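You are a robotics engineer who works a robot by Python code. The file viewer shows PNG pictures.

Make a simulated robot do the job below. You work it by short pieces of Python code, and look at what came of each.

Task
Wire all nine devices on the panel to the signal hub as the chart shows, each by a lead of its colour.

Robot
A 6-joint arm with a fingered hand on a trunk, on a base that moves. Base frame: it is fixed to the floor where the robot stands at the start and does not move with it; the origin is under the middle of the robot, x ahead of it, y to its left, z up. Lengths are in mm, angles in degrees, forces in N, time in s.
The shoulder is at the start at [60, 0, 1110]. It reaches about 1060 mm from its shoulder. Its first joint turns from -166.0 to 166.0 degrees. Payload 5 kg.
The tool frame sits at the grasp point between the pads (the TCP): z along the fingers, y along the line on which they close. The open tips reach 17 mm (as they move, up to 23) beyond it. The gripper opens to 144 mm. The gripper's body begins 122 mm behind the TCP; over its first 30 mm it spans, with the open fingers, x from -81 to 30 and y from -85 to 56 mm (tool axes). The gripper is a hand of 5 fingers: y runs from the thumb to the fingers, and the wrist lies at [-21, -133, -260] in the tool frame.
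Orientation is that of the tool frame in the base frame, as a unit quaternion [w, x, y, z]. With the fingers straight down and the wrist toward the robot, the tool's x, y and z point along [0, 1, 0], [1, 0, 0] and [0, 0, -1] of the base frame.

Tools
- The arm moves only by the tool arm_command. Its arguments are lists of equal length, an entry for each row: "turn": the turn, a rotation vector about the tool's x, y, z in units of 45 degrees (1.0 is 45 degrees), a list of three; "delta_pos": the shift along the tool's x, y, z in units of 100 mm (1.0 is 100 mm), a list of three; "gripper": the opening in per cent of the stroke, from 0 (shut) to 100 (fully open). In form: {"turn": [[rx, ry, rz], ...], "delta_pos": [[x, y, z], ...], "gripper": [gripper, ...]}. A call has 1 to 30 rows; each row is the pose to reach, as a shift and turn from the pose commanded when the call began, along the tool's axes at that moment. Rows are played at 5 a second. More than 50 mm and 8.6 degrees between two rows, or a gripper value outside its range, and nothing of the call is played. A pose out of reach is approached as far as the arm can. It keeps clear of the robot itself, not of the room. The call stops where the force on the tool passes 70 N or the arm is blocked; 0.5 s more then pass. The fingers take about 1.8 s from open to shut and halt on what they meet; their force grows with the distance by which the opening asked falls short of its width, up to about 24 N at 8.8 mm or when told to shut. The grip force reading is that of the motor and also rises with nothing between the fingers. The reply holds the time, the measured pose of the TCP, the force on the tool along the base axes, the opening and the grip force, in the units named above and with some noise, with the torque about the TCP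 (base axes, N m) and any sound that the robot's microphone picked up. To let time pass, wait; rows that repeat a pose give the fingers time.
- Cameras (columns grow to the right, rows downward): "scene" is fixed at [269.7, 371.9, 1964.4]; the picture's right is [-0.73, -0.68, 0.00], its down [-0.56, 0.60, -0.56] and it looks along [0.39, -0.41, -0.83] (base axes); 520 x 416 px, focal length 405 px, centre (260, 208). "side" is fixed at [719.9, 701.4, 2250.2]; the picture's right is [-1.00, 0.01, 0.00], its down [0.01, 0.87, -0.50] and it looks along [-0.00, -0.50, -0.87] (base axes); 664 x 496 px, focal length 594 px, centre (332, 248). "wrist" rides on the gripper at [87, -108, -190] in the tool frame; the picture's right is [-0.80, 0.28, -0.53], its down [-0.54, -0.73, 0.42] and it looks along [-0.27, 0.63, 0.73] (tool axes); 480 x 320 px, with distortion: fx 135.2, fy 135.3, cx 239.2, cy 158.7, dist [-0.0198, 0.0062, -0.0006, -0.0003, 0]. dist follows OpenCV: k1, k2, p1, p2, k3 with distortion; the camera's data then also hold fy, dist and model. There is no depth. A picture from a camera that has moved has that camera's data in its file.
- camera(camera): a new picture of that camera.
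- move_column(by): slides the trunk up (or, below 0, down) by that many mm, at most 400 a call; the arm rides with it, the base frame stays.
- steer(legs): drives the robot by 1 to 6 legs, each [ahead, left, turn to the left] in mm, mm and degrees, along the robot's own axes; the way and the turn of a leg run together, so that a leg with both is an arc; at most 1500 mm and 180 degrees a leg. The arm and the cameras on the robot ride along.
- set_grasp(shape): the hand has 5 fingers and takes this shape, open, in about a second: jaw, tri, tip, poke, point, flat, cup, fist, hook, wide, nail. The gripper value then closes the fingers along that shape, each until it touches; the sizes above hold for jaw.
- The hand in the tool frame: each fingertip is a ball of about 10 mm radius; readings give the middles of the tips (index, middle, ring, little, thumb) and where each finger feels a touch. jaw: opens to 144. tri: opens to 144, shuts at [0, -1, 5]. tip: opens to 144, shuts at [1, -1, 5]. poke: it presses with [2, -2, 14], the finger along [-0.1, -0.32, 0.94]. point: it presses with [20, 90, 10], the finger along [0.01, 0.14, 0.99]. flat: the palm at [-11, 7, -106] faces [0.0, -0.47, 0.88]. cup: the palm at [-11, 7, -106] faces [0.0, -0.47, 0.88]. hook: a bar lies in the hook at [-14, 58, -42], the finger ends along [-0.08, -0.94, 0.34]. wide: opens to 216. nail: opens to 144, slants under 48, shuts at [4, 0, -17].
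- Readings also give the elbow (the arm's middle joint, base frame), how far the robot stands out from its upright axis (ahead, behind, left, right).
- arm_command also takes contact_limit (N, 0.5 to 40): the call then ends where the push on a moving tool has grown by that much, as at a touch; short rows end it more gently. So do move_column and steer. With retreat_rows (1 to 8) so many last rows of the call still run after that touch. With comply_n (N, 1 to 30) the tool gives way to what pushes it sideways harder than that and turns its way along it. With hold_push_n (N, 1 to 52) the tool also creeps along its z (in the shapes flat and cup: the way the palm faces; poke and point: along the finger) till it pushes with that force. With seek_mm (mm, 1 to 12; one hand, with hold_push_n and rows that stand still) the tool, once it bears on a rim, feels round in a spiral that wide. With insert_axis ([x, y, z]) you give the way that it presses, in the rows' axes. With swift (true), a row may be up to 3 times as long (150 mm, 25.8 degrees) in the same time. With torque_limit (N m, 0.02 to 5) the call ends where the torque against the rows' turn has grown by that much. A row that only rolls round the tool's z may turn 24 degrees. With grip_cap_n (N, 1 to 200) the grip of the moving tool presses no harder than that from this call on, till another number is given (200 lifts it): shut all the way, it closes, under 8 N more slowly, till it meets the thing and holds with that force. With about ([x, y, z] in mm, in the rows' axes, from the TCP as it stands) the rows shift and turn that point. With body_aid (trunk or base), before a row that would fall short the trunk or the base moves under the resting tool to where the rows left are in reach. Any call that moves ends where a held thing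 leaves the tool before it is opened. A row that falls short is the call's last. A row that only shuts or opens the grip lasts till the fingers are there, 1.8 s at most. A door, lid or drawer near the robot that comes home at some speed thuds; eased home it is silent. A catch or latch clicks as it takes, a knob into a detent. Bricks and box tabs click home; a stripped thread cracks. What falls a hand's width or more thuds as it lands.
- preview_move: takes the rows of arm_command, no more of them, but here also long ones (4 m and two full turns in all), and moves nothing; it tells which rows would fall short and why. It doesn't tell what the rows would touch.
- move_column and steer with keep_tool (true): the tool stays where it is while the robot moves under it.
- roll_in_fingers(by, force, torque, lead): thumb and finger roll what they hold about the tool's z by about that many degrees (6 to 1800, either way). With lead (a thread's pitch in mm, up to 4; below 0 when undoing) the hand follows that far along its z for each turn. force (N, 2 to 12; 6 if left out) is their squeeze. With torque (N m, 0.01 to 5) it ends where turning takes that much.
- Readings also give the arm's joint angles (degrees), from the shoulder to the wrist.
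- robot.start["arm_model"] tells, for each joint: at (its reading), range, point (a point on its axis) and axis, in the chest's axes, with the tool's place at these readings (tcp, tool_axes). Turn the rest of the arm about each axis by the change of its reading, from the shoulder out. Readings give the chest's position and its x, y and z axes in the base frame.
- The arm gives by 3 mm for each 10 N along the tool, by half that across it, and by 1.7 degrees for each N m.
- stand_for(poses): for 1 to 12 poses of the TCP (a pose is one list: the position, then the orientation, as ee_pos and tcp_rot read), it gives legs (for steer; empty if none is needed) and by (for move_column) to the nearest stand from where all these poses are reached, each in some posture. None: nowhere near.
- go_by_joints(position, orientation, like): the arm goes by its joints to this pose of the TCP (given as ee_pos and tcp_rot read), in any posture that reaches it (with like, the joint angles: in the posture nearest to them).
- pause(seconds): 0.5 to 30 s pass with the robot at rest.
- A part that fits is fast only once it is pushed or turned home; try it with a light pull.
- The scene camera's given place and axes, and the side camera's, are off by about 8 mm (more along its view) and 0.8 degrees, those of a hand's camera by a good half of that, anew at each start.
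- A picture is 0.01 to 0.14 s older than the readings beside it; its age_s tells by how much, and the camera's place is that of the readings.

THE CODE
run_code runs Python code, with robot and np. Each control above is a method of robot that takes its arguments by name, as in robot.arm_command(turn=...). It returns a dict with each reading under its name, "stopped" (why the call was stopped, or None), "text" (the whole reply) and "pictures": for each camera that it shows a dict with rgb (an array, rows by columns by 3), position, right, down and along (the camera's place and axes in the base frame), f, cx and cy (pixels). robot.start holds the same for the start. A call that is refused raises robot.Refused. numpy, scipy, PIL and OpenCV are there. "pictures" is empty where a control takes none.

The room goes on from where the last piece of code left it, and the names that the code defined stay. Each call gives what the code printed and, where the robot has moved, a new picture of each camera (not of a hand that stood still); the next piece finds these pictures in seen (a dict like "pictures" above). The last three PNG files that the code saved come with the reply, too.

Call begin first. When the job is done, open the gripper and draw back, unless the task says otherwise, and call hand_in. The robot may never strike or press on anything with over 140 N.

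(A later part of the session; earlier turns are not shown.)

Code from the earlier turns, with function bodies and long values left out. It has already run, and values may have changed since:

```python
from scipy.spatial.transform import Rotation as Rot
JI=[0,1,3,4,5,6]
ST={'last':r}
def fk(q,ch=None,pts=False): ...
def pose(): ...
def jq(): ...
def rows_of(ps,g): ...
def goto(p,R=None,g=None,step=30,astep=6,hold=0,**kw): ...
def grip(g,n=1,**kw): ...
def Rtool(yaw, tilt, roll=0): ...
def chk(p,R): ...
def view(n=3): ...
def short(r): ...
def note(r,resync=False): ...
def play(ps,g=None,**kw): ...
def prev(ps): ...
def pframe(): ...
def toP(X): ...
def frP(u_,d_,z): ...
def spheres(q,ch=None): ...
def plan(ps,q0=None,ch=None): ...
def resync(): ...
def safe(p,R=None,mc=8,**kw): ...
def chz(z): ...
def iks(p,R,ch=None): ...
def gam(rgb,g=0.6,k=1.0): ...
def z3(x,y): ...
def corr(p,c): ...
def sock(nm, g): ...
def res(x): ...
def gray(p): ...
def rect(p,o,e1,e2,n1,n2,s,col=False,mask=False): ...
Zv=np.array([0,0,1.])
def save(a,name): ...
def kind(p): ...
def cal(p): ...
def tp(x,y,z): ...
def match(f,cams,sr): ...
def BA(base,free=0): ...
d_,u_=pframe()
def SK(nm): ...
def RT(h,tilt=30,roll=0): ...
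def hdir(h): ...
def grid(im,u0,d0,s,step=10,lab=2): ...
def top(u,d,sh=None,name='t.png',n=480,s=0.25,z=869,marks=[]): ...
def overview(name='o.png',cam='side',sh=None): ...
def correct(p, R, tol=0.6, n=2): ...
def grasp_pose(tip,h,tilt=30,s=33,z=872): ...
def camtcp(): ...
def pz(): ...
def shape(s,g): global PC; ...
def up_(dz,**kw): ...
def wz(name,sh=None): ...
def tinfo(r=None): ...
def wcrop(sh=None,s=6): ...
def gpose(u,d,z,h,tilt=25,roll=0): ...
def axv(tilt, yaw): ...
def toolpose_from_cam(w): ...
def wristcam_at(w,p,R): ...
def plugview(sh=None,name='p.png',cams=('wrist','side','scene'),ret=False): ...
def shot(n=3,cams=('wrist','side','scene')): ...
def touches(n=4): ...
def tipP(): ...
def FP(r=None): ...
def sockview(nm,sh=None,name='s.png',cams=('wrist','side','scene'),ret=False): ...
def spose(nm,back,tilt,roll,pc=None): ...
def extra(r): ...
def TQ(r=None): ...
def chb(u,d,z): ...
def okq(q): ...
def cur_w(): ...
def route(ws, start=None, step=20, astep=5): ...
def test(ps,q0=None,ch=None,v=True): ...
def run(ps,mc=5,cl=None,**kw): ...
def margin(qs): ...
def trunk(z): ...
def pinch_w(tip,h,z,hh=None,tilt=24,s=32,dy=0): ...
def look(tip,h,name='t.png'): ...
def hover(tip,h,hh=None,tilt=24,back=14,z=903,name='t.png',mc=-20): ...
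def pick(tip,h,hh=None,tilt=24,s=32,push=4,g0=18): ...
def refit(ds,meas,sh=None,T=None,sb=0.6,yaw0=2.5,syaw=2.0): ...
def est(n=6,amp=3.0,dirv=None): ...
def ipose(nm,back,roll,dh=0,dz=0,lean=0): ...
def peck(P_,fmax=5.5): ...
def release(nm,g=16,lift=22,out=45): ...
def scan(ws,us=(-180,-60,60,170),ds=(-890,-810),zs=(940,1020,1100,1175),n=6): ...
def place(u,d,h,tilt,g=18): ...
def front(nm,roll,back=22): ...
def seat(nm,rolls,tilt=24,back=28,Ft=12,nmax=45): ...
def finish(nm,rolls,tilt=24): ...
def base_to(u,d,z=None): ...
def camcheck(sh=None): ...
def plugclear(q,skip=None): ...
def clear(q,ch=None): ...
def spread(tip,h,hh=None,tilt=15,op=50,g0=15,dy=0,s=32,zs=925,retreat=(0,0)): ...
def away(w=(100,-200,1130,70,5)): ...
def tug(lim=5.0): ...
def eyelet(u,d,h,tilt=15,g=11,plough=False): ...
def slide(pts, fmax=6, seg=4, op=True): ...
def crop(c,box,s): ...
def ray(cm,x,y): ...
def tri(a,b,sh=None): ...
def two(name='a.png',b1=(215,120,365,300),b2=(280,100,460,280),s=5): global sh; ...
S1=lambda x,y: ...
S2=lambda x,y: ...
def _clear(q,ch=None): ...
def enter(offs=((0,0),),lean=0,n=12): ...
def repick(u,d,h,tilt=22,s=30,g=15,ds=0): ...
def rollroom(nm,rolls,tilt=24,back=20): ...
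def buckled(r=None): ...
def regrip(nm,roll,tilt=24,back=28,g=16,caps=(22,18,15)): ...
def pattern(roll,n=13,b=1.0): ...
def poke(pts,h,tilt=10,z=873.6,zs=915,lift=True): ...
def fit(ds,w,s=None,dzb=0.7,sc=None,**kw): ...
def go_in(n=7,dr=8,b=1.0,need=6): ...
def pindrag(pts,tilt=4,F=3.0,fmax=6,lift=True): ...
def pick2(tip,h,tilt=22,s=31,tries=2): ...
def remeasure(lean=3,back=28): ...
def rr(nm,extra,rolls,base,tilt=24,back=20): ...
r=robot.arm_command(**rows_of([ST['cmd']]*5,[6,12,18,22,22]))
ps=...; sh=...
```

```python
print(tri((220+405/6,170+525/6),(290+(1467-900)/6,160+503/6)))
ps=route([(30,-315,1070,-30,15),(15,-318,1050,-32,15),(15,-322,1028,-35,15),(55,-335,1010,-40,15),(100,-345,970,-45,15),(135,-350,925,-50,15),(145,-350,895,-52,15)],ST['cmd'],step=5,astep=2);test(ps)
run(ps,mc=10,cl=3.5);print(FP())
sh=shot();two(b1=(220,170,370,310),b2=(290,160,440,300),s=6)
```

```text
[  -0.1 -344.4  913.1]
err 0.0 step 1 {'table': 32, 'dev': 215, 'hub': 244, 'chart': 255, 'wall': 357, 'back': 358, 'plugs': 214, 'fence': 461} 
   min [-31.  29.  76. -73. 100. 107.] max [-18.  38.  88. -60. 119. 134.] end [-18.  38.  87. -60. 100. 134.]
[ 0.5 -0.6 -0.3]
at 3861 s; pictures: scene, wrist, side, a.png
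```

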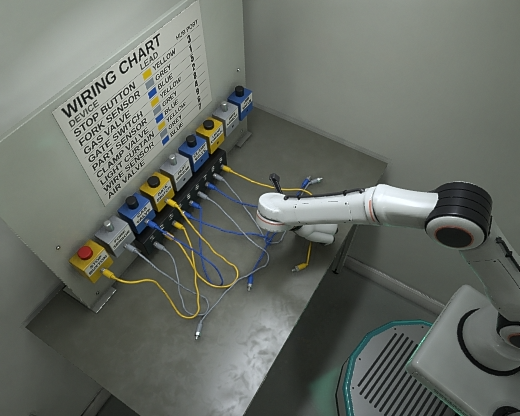

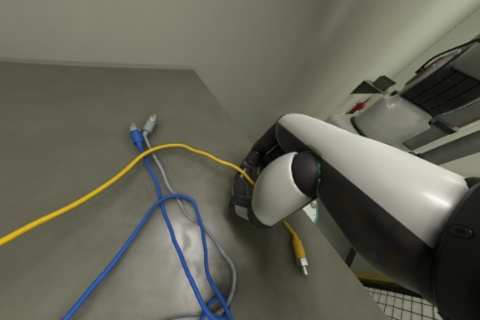

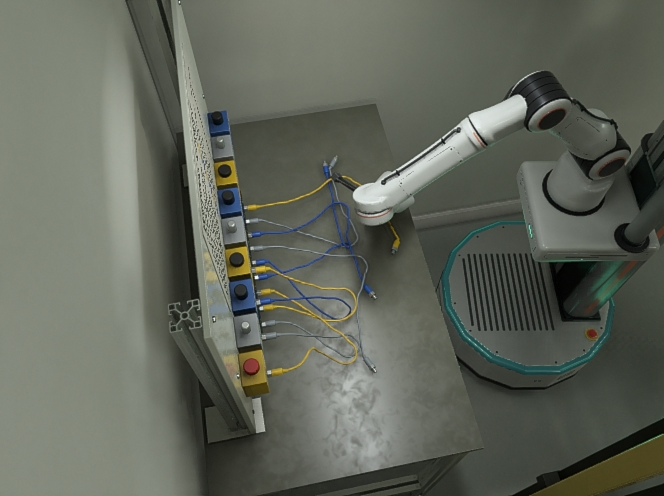

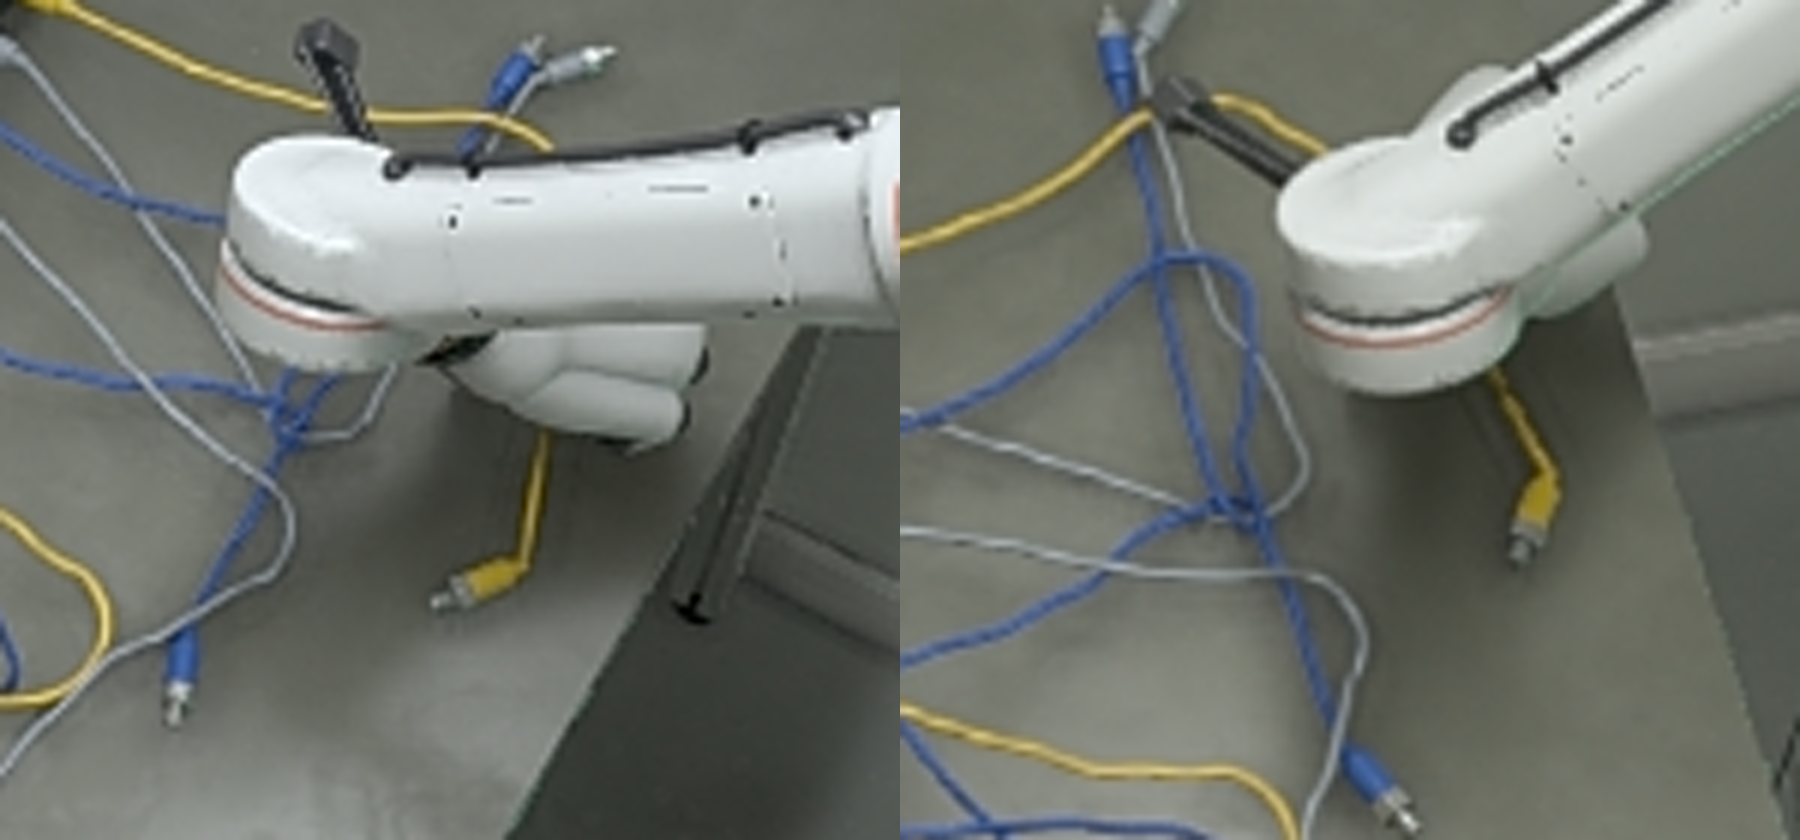

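```python
ps=route([(145,-350,895,-52,15),(125,-330,890,-60,15),(115,-328,876,-62,15)],ST['cmd'],step=4,astep=2);test(ps)
run(ps,mc=5,cl=3.5);print(FP())
r=robot.arm_command(**rows_of([ST['cmd']]*8,[4,8,12,16,20,24,24,24]));note(r);ST['grip']=24
sh=shot();two(b1=(220,170,370,310),b2=(290,160,440,300),s=6)
```

```text
err 0.0 step 1 {'table': 13, 'dev': 185, 'hub': 211, 'chart': 232, 'wall': 357, 'back': 335, 'plugs': 160, 'fence': 574} 
   min [-19.  38.  75. -60. 100. 134.] max [-18.  47.  87. -59. 111. 136.] end [-19.  47.  75. -59. 111. 136.]
[ 0.2  0.4 -0.1]
at 3871 s; pictures: scene, wrist, side, a.png
```

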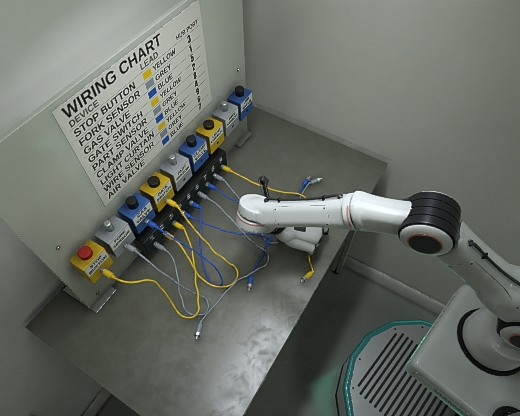

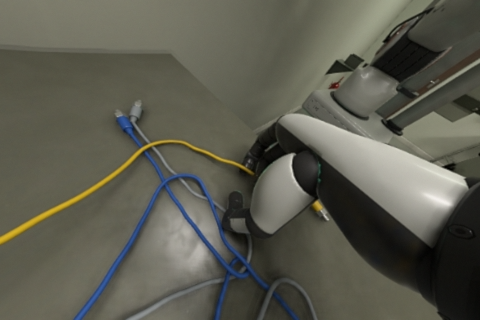

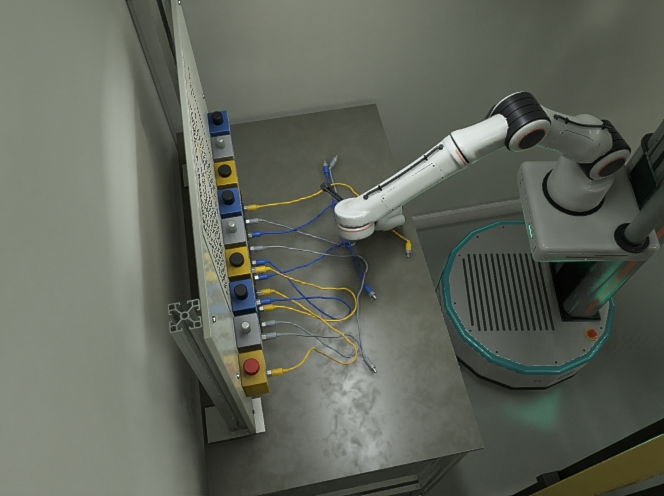

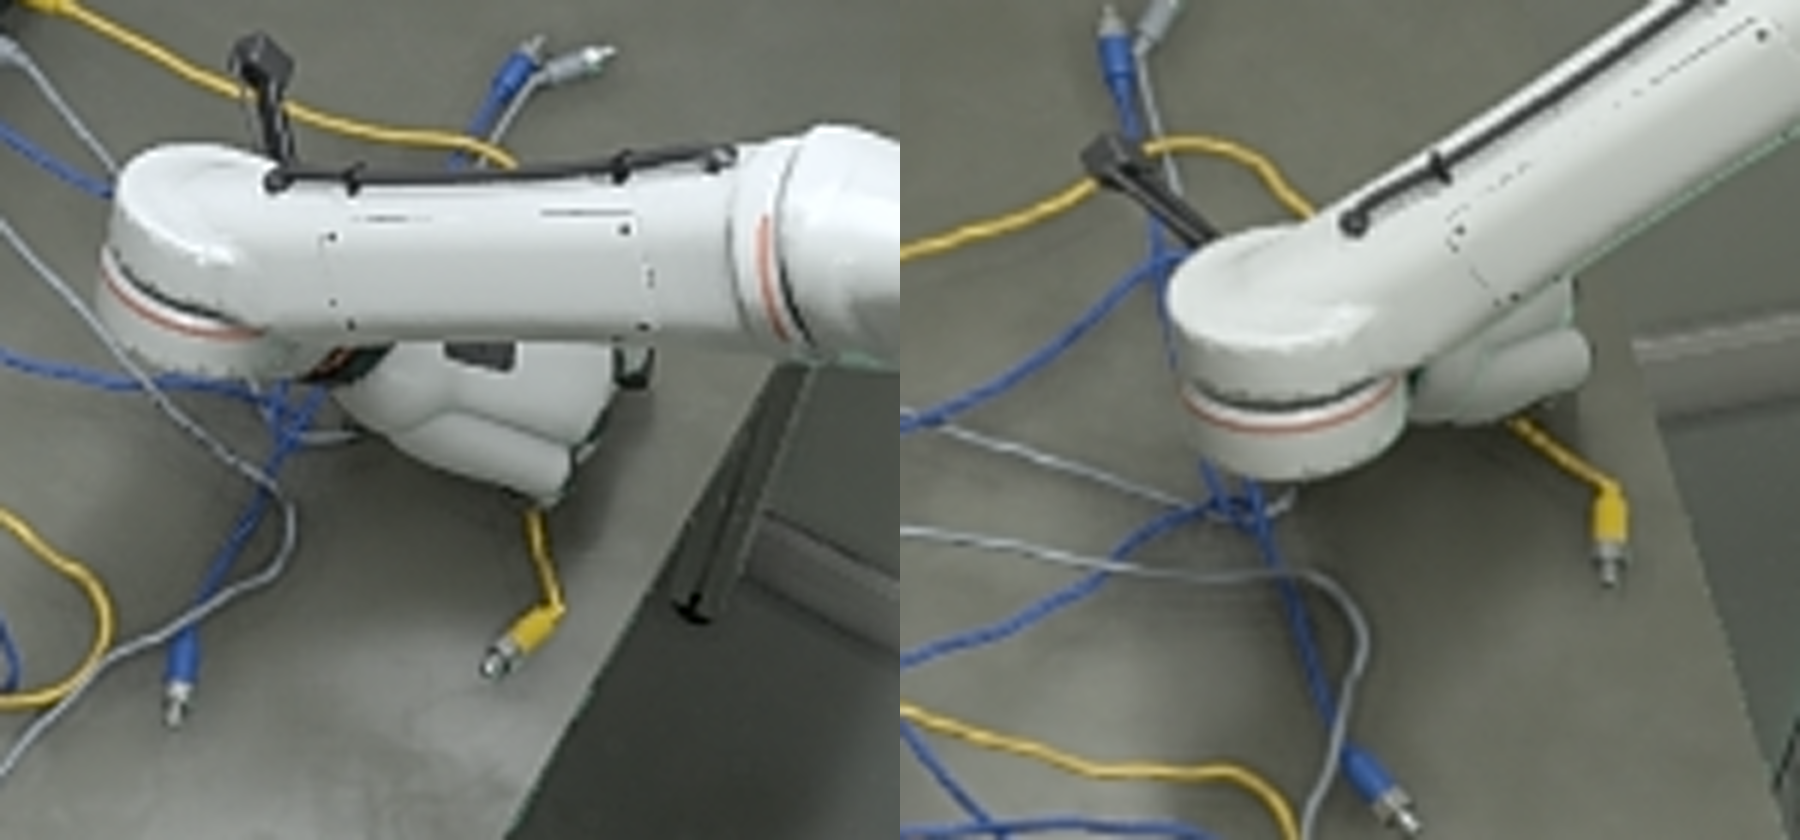

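```python
ps=route([(115,-328,874.5,-62,15),(85,-325,874.5,-66,15),(55,-318,874.5,-70,15)],ST['cmd'],step=4,astep=2);test(ps)
run(ps,mc=5,cl=3.5);print(FP())
sh=shot();two(b1=(220,170,370,310),b2=(290,160,440,300),s=6)
```

```text
err 0.0 step 1 {'table': 11, 'dev': 168, 'hub': 199, 'chart': 215, 'wall': 396, 'back': 318, 'plugs': 125, 'fence': 543} 
   min [-23.  47.  63. -59. 110. 136.] max [-19.  54.  75. -59. 123. 137.] end [-23.  54.  63. -59. 123. 137.]
[ 1.5 -0.4  0.1]
at 3875 s; pictures: scene, wrist, side, a.png
```

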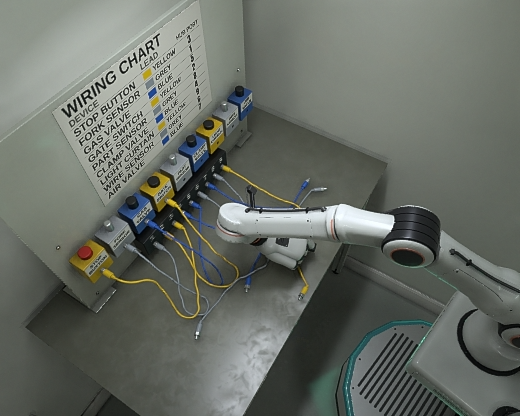

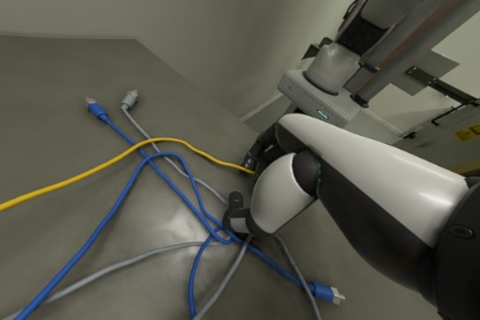

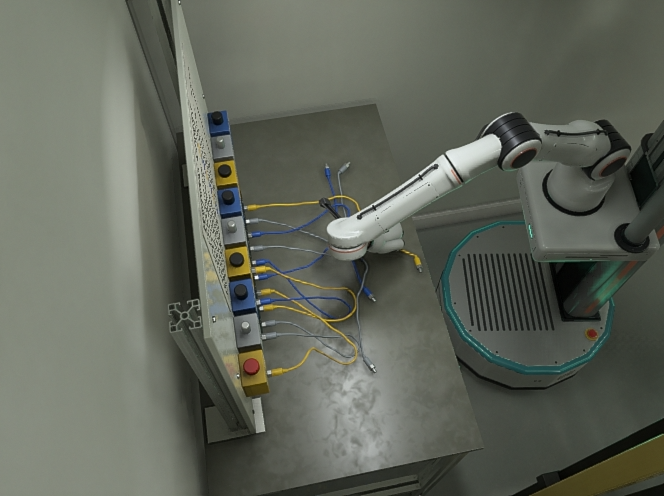

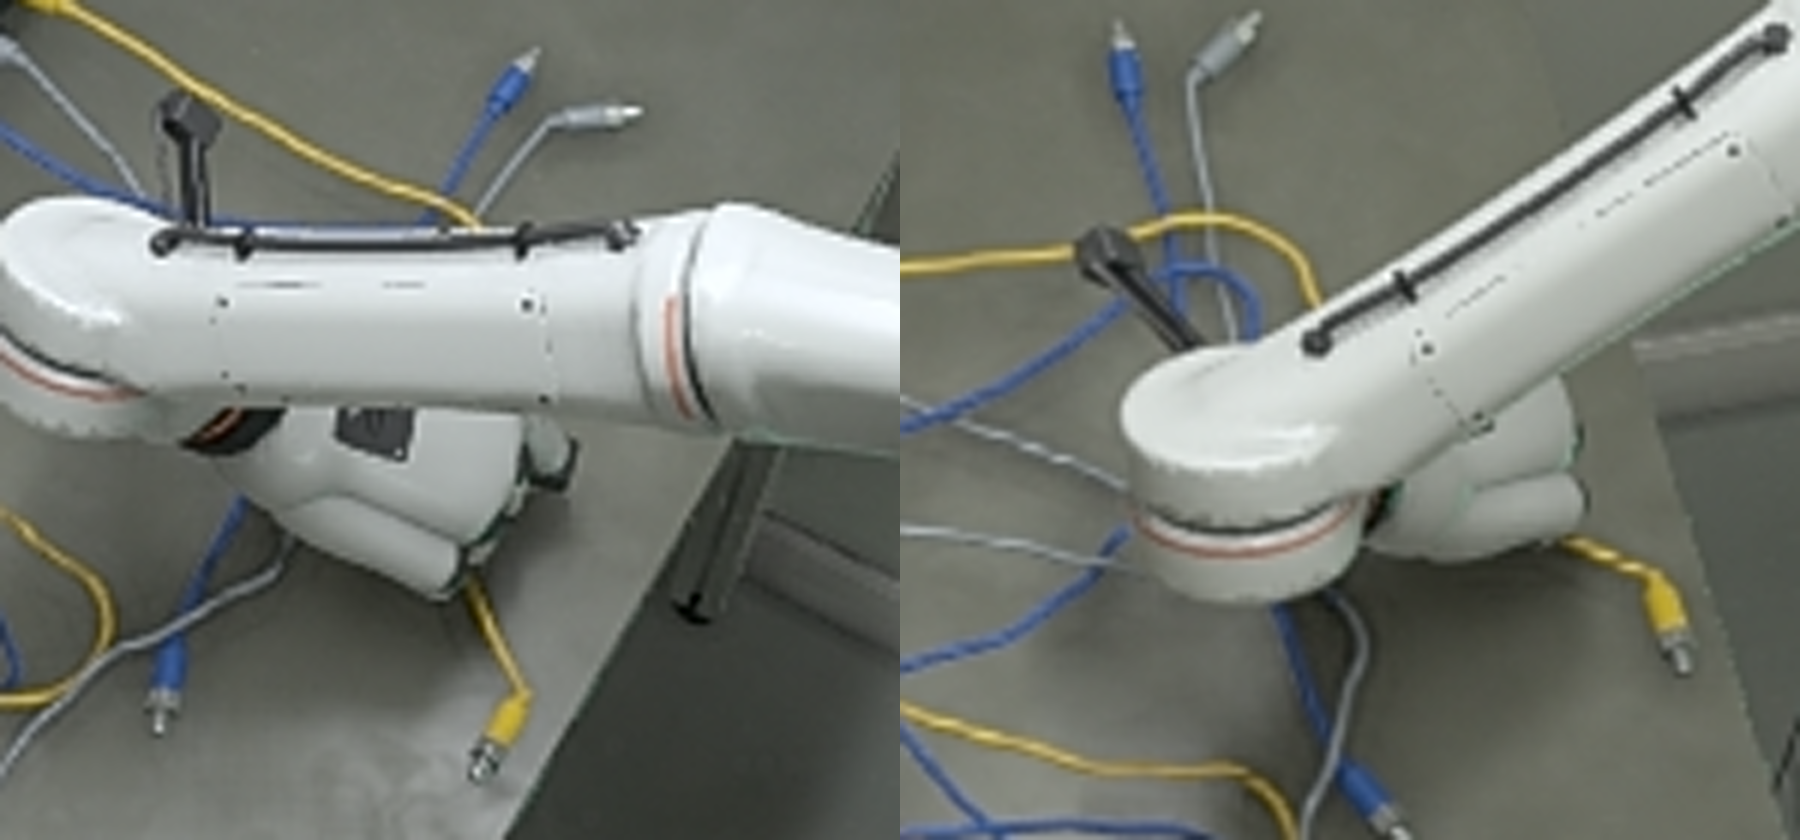

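```python
def ringview(c=(40,-370),s=0.3,name='t.png'):
    sh=shot();sh['wrist']=wristcam_at(sh['wrist'],*sh['cmd']);top(c[0],c[1],sh,name,n=600,s=s,z=868)
ringview(name='t0.png')
goto(*gpose(60,-326,874.5,-70,15),step=2);print(FP())
ringview()
```

```text
[0.  1.1 2.6]
at 3878 s; pictures: scene, wrist, side, t0.png, t.png
```

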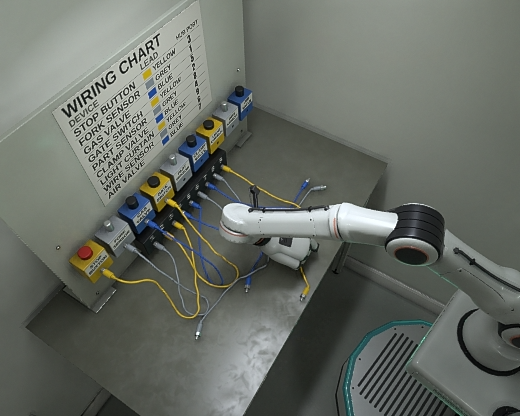

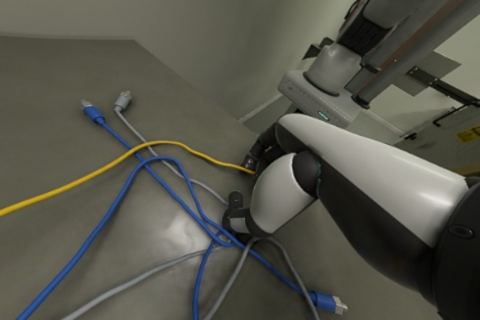

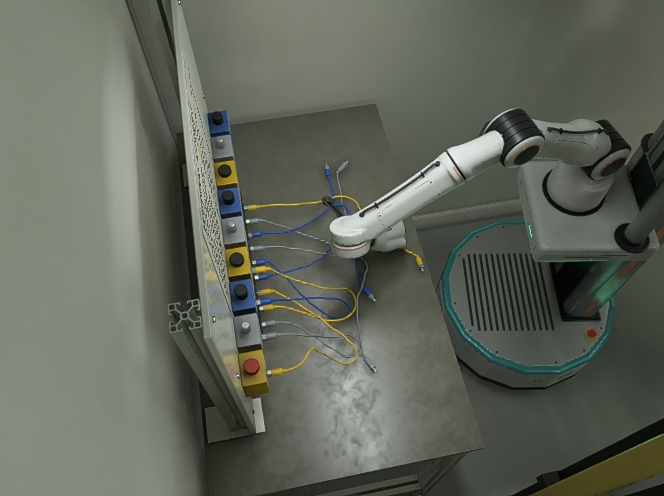

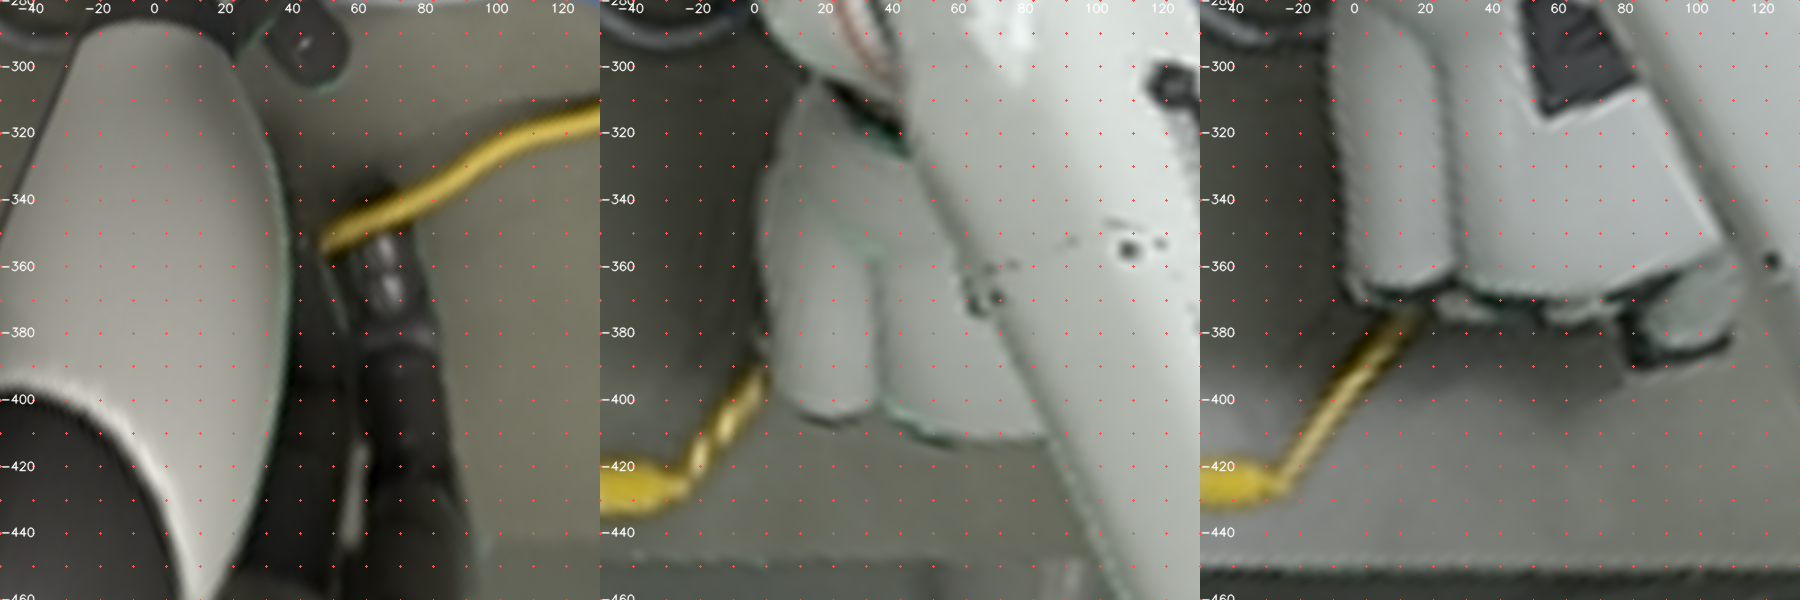

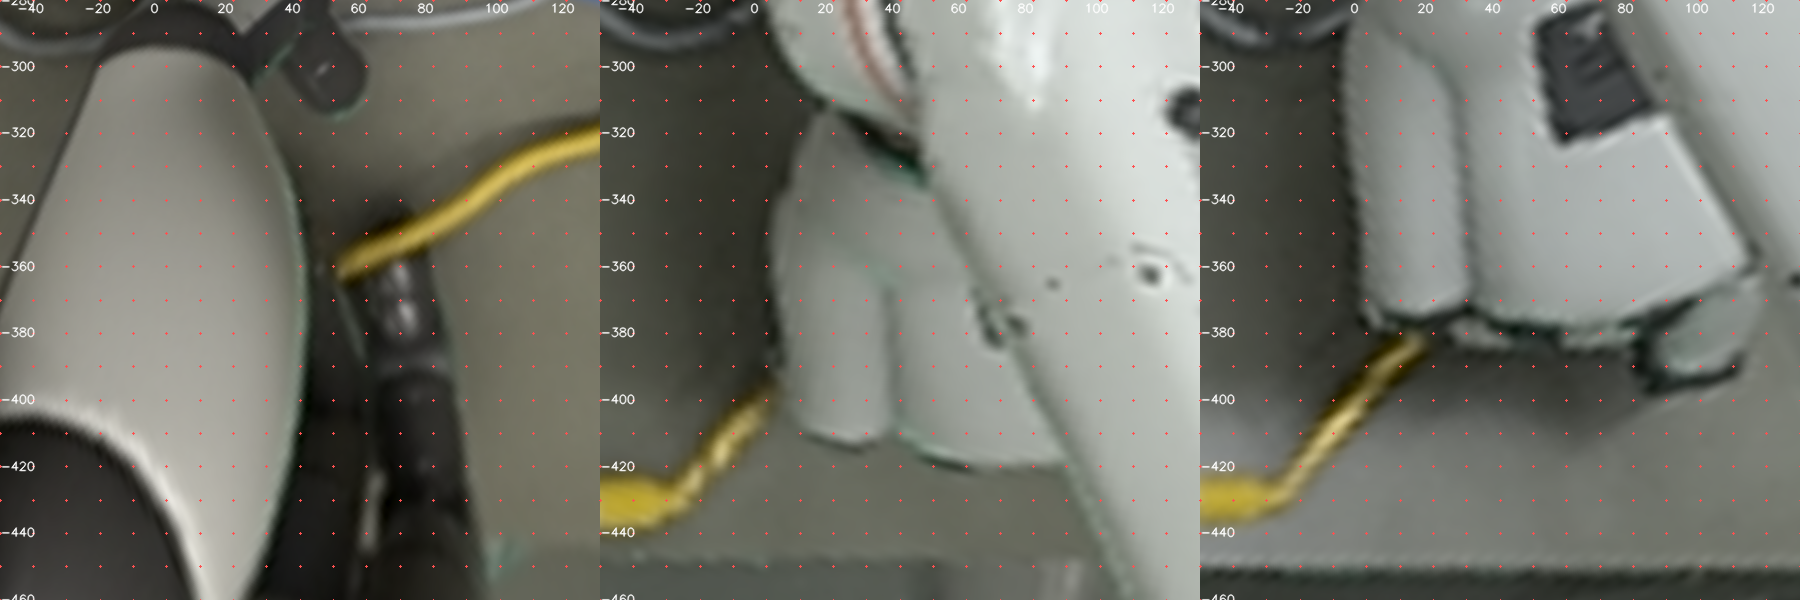

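```python
ps=route([(60,-326,875,-70,15),(62,-320,890,-70,15),(75,-280,890,-72,15)],ST['cmd'],step=4,astep=2);test(ps)
run(ps,mc=5,cl=3.5);print(FP());tinfo()
ringview((30,-350),0.35)
```

```text
err 0.0 step 2 {'table': 12, 'dev': 127, 'hub': 172, 'chart': 172, 'wall': 430, 'back': 275, 'plugs': 95, 'fence': 545} 
   min [-22.  52.  48. -68. 121. 126.] max [-20.  61.  66. -58. 136. 139.] end [-20.  61.  48. -68. 136. 126.]
[ 0.4 -0.3 -0.1]
w 34.3 gf 0.1 tips [3.8, 27.9, -16.0] [2.9, -28.4, -18.5] touch None None [] F [-0.2, -0.4, -0.1]
at 3882 s; pictures: scene, wrist, side, t.png
```

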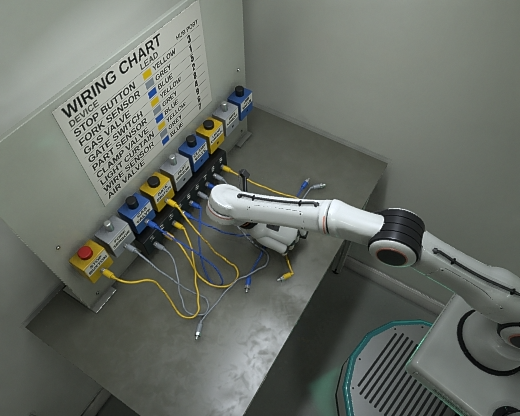

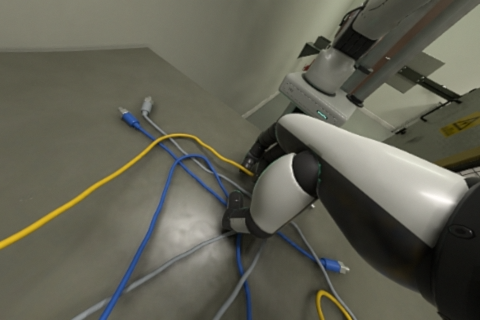

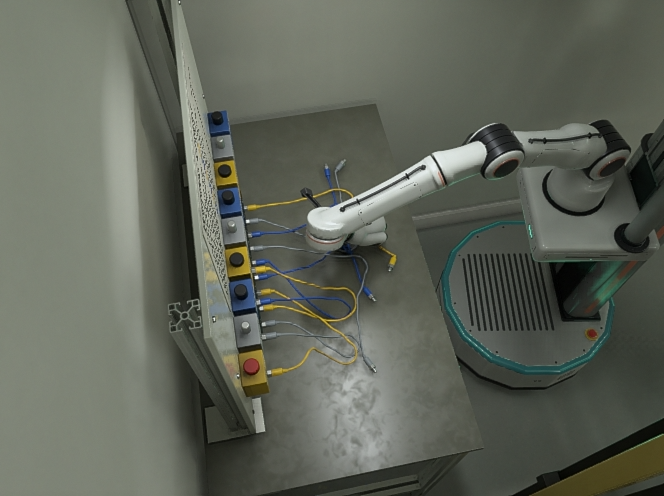

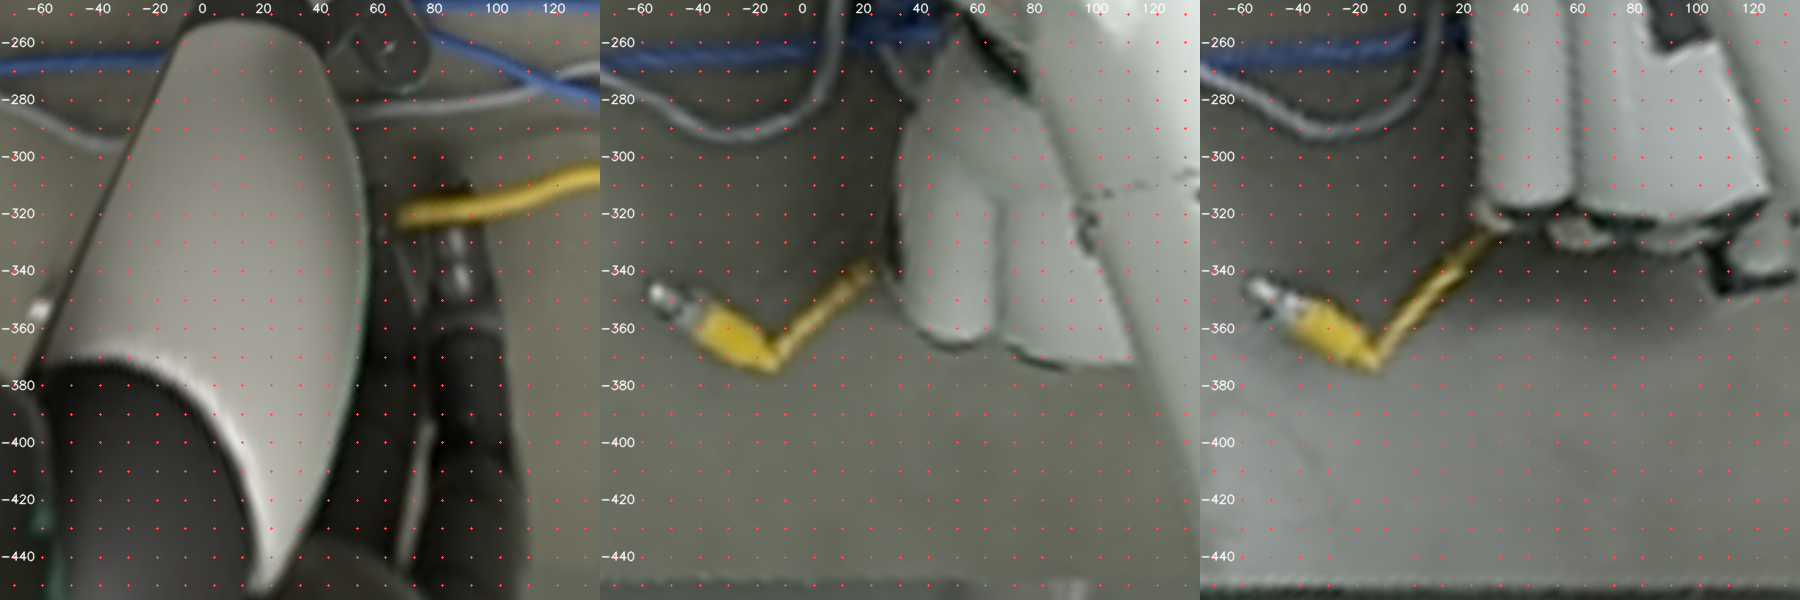

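```python
p0,R0=ST['cmd'];t0=np.array(ST['last']['fingertips'][0]);X0=p0+R0@t0;print(toP(X0))
for g in (28,32,36,40,44,48,52,56):
    r=robot.arm_command(**rows_of([ST['cmd']]*2,[g,g]));note(r);ST['grip']=g
    t=np.array(r['fingertips'][0]);tt=np.array(r['fingertips'][4])
    goto(X0-R0@t,R0,step=5,hold=1);print(g,t,tt,toP(ST['cmd'][0]+R0@tt).round(),FP())
ringview((30,-350),0.35)
```

```text
[  84.3 -306.6  889.1]
28 [  3.6  31.8 -16.1] [  3.2 -30.4 -17.2] [  64. -248.  890.] [-0.5 -1.   0.7]
32 [  1.7  34.1 -16.5] [  2.  -34.6 -18.3] [  63. -241.  891.] [ 0.   0.2 -0.1]
36 [  0.9  36.2 -13.8] [  0.7 -36.6 -14.5] [  61. -237.  890.] [ 1.   0.5 -0.6]
40 [ 0.5 38.4 -7.5] [ -0.4 -40.1  -8.5] [  59. -232.  890.] [-0.3  0.6 -0.1]
44 [ 0.1 42.  -1.9] [  1.2 -42.2  -4.7] [  59. -226.  892.] [-0.   0.3 -0.5]
48 [ 0.5 45.   3.2] [  1.2 -44.2   1.1] [  57. -222.  891.] [-0.2  0.   0.3]
52 [ 0.1 48.1  6.7] [ -0.8 -48.9   4.3] [  53. -215.  891.] [-0.6  0.4 -0.3]
56 [-0.4 50.4  5.6] [  0.  -51.7   3.9] [  53. -210.  891.] [ 0.4  0.2 -0.6]
at 3895 s; pictures: scene, wrist, side, t.png
```

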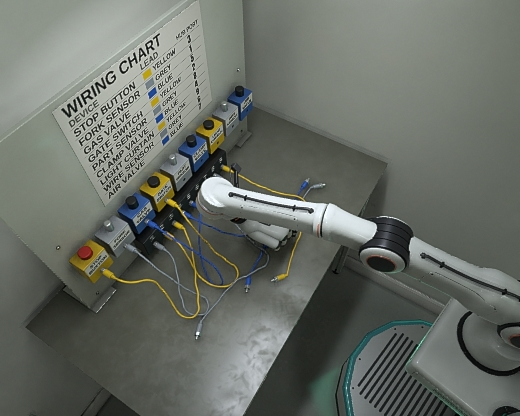

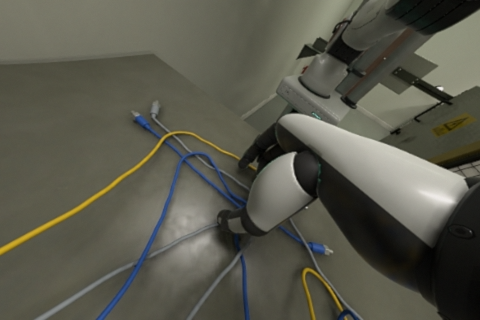

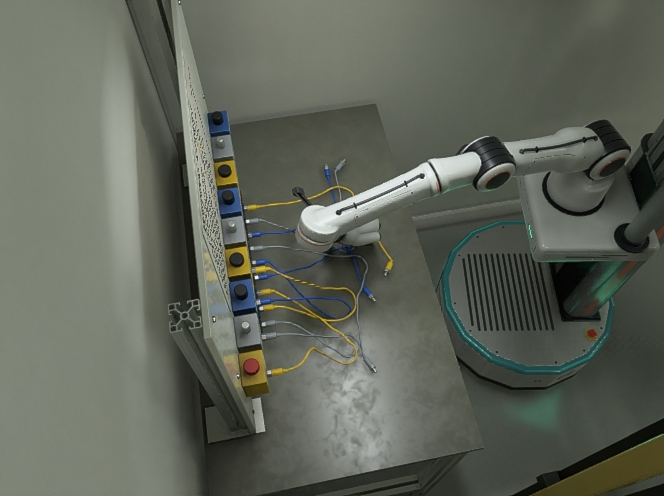

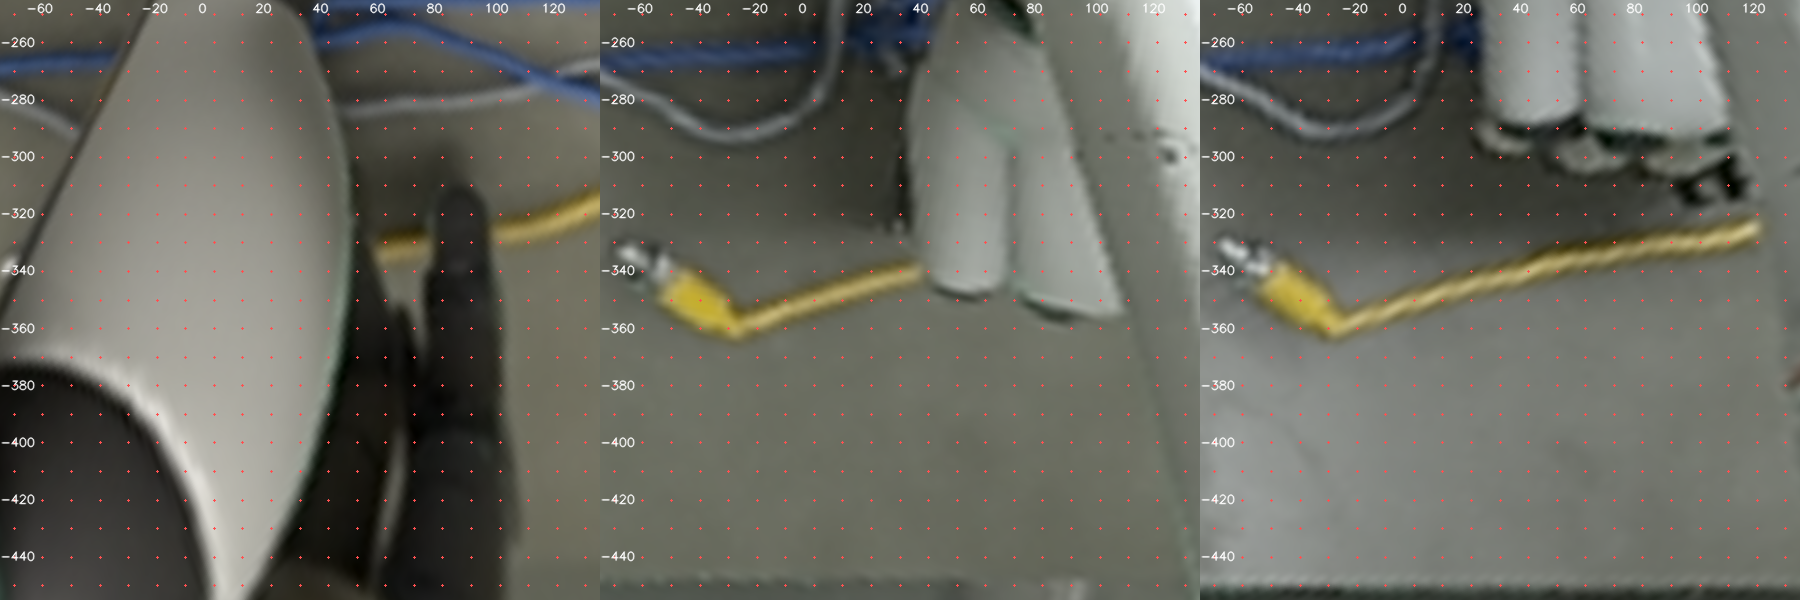

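```python
goto(ST['cmd'][0]+Zv*45-d_*25,step=8);grip(18)
tip=(-68,-331);h=56
c=pz();ps=route([(c[0],c[1]-20,980,-60,15),(0,-370,980,0,22),(-20,-360,950,50,25),pinch_w(tip,h,903,None,25,46,-6)],ST['cmd'],step=15,astep=4);test(ps)
run(ps);est(3);look(tip,h)
```

```text
err 0.0 step 127 {'table': 39, 'dev': 161, 'hub': 227, 'chart': 192, 'wall': 351, 'back': 295, 'plugs': 153, 'fence': 432} 
   min [ -11.    8.   89.  -18.   21. -169.] max [ -3.  36. 116.  40.  92.  13.] end [  -7.   36.   89.   14.   91. -169.]
err 0.0 step 127 {'table': 39, 'dev': 161, 'hub': 227, 'chart': 192, 'wall': 351, 'back': 295, 'plugs': 153, 'fence': 432} 
   min [ -11.    8.   89.  -18.   21. -169.] max [ -3.  36. 116.  40.  92.  13.] end [  -7.   36.   89.   14.   91. -169.]
Traceback (most recent call last):
  File "code259", line 4, in <module>
    run(ps);est(3);look(tip,h)
    ~~~^^^^
  File "code48", line 19, in run
    if not ok or min(c.values())<mc: test(ps);raise RuntimeError('plan fails')
                                              ^^^^^^^^^^^^^^^^^^^^^^^^^^^^^^^^
RuntimeError: plan fails
at 3898 s; pictures: scene, wrist, side
```

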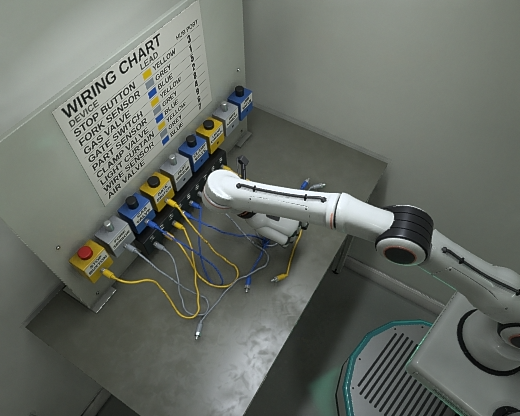

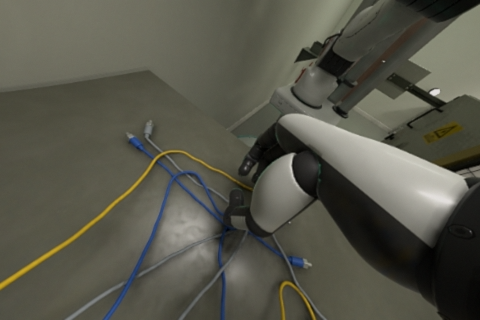

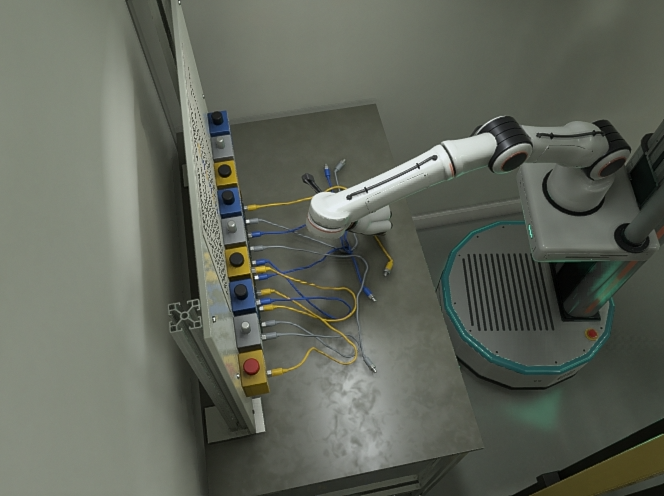

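```python
import types
names=['p0','R0','t0','X0','t','tt','g','r','ax','R','k','c','w0','ws','ps','o','w','h','hh','tl','tip','ok','qs','q','e','lean','rl','z','p','v','xy','PL0','rr','T','f','i']
import dis
for n_,f_ in list(globals().items()):
    if isinstance(f_,types.FunctionType) and f_.__globals__ is globals():
        def gl(co):
            s={i.argval for i in dis.get_instructions(co) if i.opname=='LOAD_GLOBAL'}
            for k_ in co.co_consts:
                if isinstance(k_,types.CodeType): s|=gl(k_)
            return s
        u=[x for x in gl(f_.__code__) if x in names]
        if u: print(n_,u)
print(jq())
```

```text
fk ['R0']
[-20.9  57.3   0.   45.4 -78.  147.8 116. ]
at 3898 s; pictures: none, as the robot has not moved
```

```python
R0=np.array(robot.start['arm_model']['tool_axes']).T
out=fk(jq());print(out[0],pose()[0]);print(np.degrees(Rot.from_matrix(out[1]@pose()[1].T).magnitude()))
```

```text
[ 641.9 -129.4  936.5] [ 642.3 -129.3  936.2]
0.07812941438182443
at 3898 s; pictures: none, as the robot has not moved
```

```python
c=pz();ps=route([(c[0],c[1]-30,985,-60,15),(0,-370,980,0,22),(-20,-360,950,50,25),pinch_w(tip,h,903,None,25,46,-6)],ST['cmd'],step=15,astep=4);test(ps)
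run(ps);est(3);look(tip,h)
```

```text
err 0.0 step 11 {'table': 39, 'dev': 165, 'hub': 230, 'chart': 195, 'wall': 408, 'back': 298, 'plugs': 156, 'fence': 431} 
   min [ -37.    2.   53. -122.   15.  118.] max [-22.  52. 135. -67. 141. 165.] end [ -23.    9.  135. -122.   15.  165.]
at 3910 s; pictures: scene, wrist, side, t.png
```

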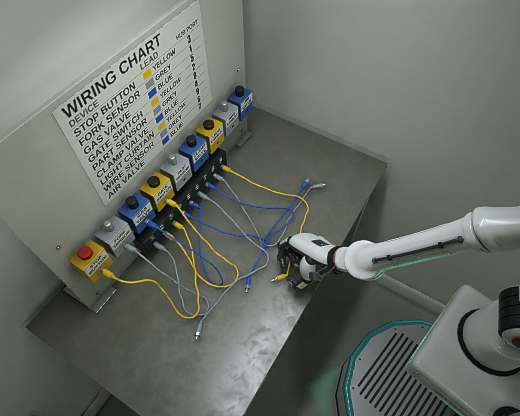

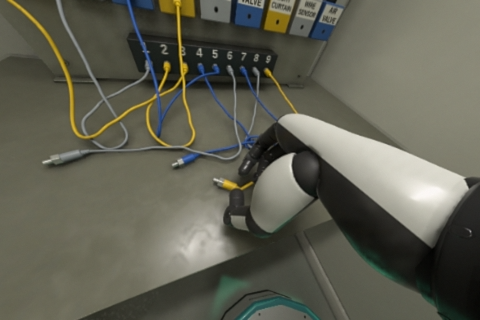

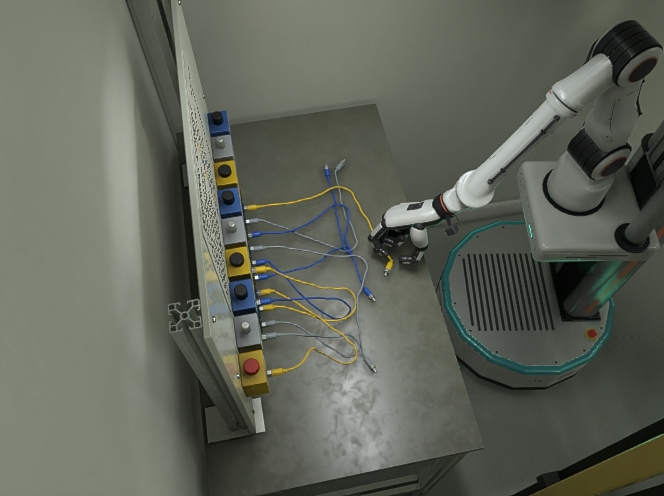

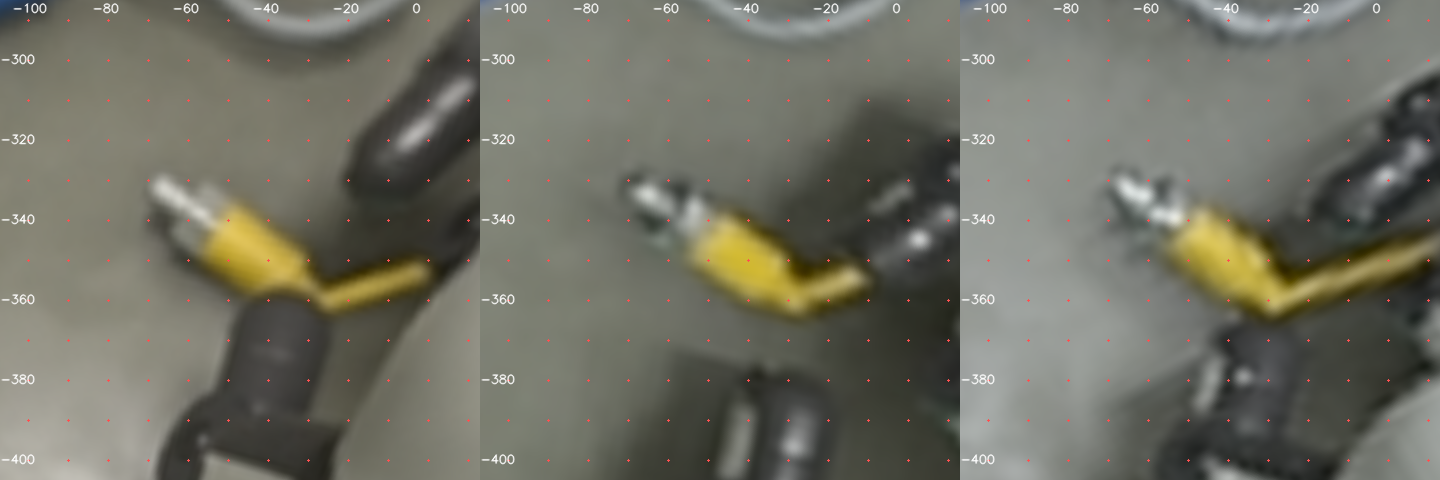

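```python
trunk(970);print(jq()[JI].round());est(3)
tip=(-69.5,-331);h=55
ok=pick(tip,h,None,26,31);print(ok)
if ok:
    grip(0,3,grip_cap_n=18);tinfo()
    ST['T']=touches(3);sh=shot(4);plugview()
```

```text
[-23.  -3. 130. -54.  19.  93.]
down None [ -44.7 -347.6  872.3]
w 7.8 gf 7.0 tips [4.6, 13.5, -15.5] [2.7, -16.8, -18.2] touch [3.4, 4.0, -13.9] [1.9, -9.1, -14.1] [] F [0.22, -0.41, 4.53] 
w 5.5 gf 24.3 tips [4.6, 11.6, -15.7] [3.2, -15.8, -18.3] touch [4.0, 5.1, -13.0] [5.0, -9.1, -12.3] [] F [0.15, -0.06, -0.22] 
True
w 5.4 gf 18.5 tips [5.9, 11.8, -16.1] [3.2, -15.8, -18.3] touch [5.4, 4.8, -12.3] [5.5, -9.1, -12.2] [] F [-0.06, -0.09, 0.04]
at 3931 s; pictures: scene, wrist, side, p.png
```

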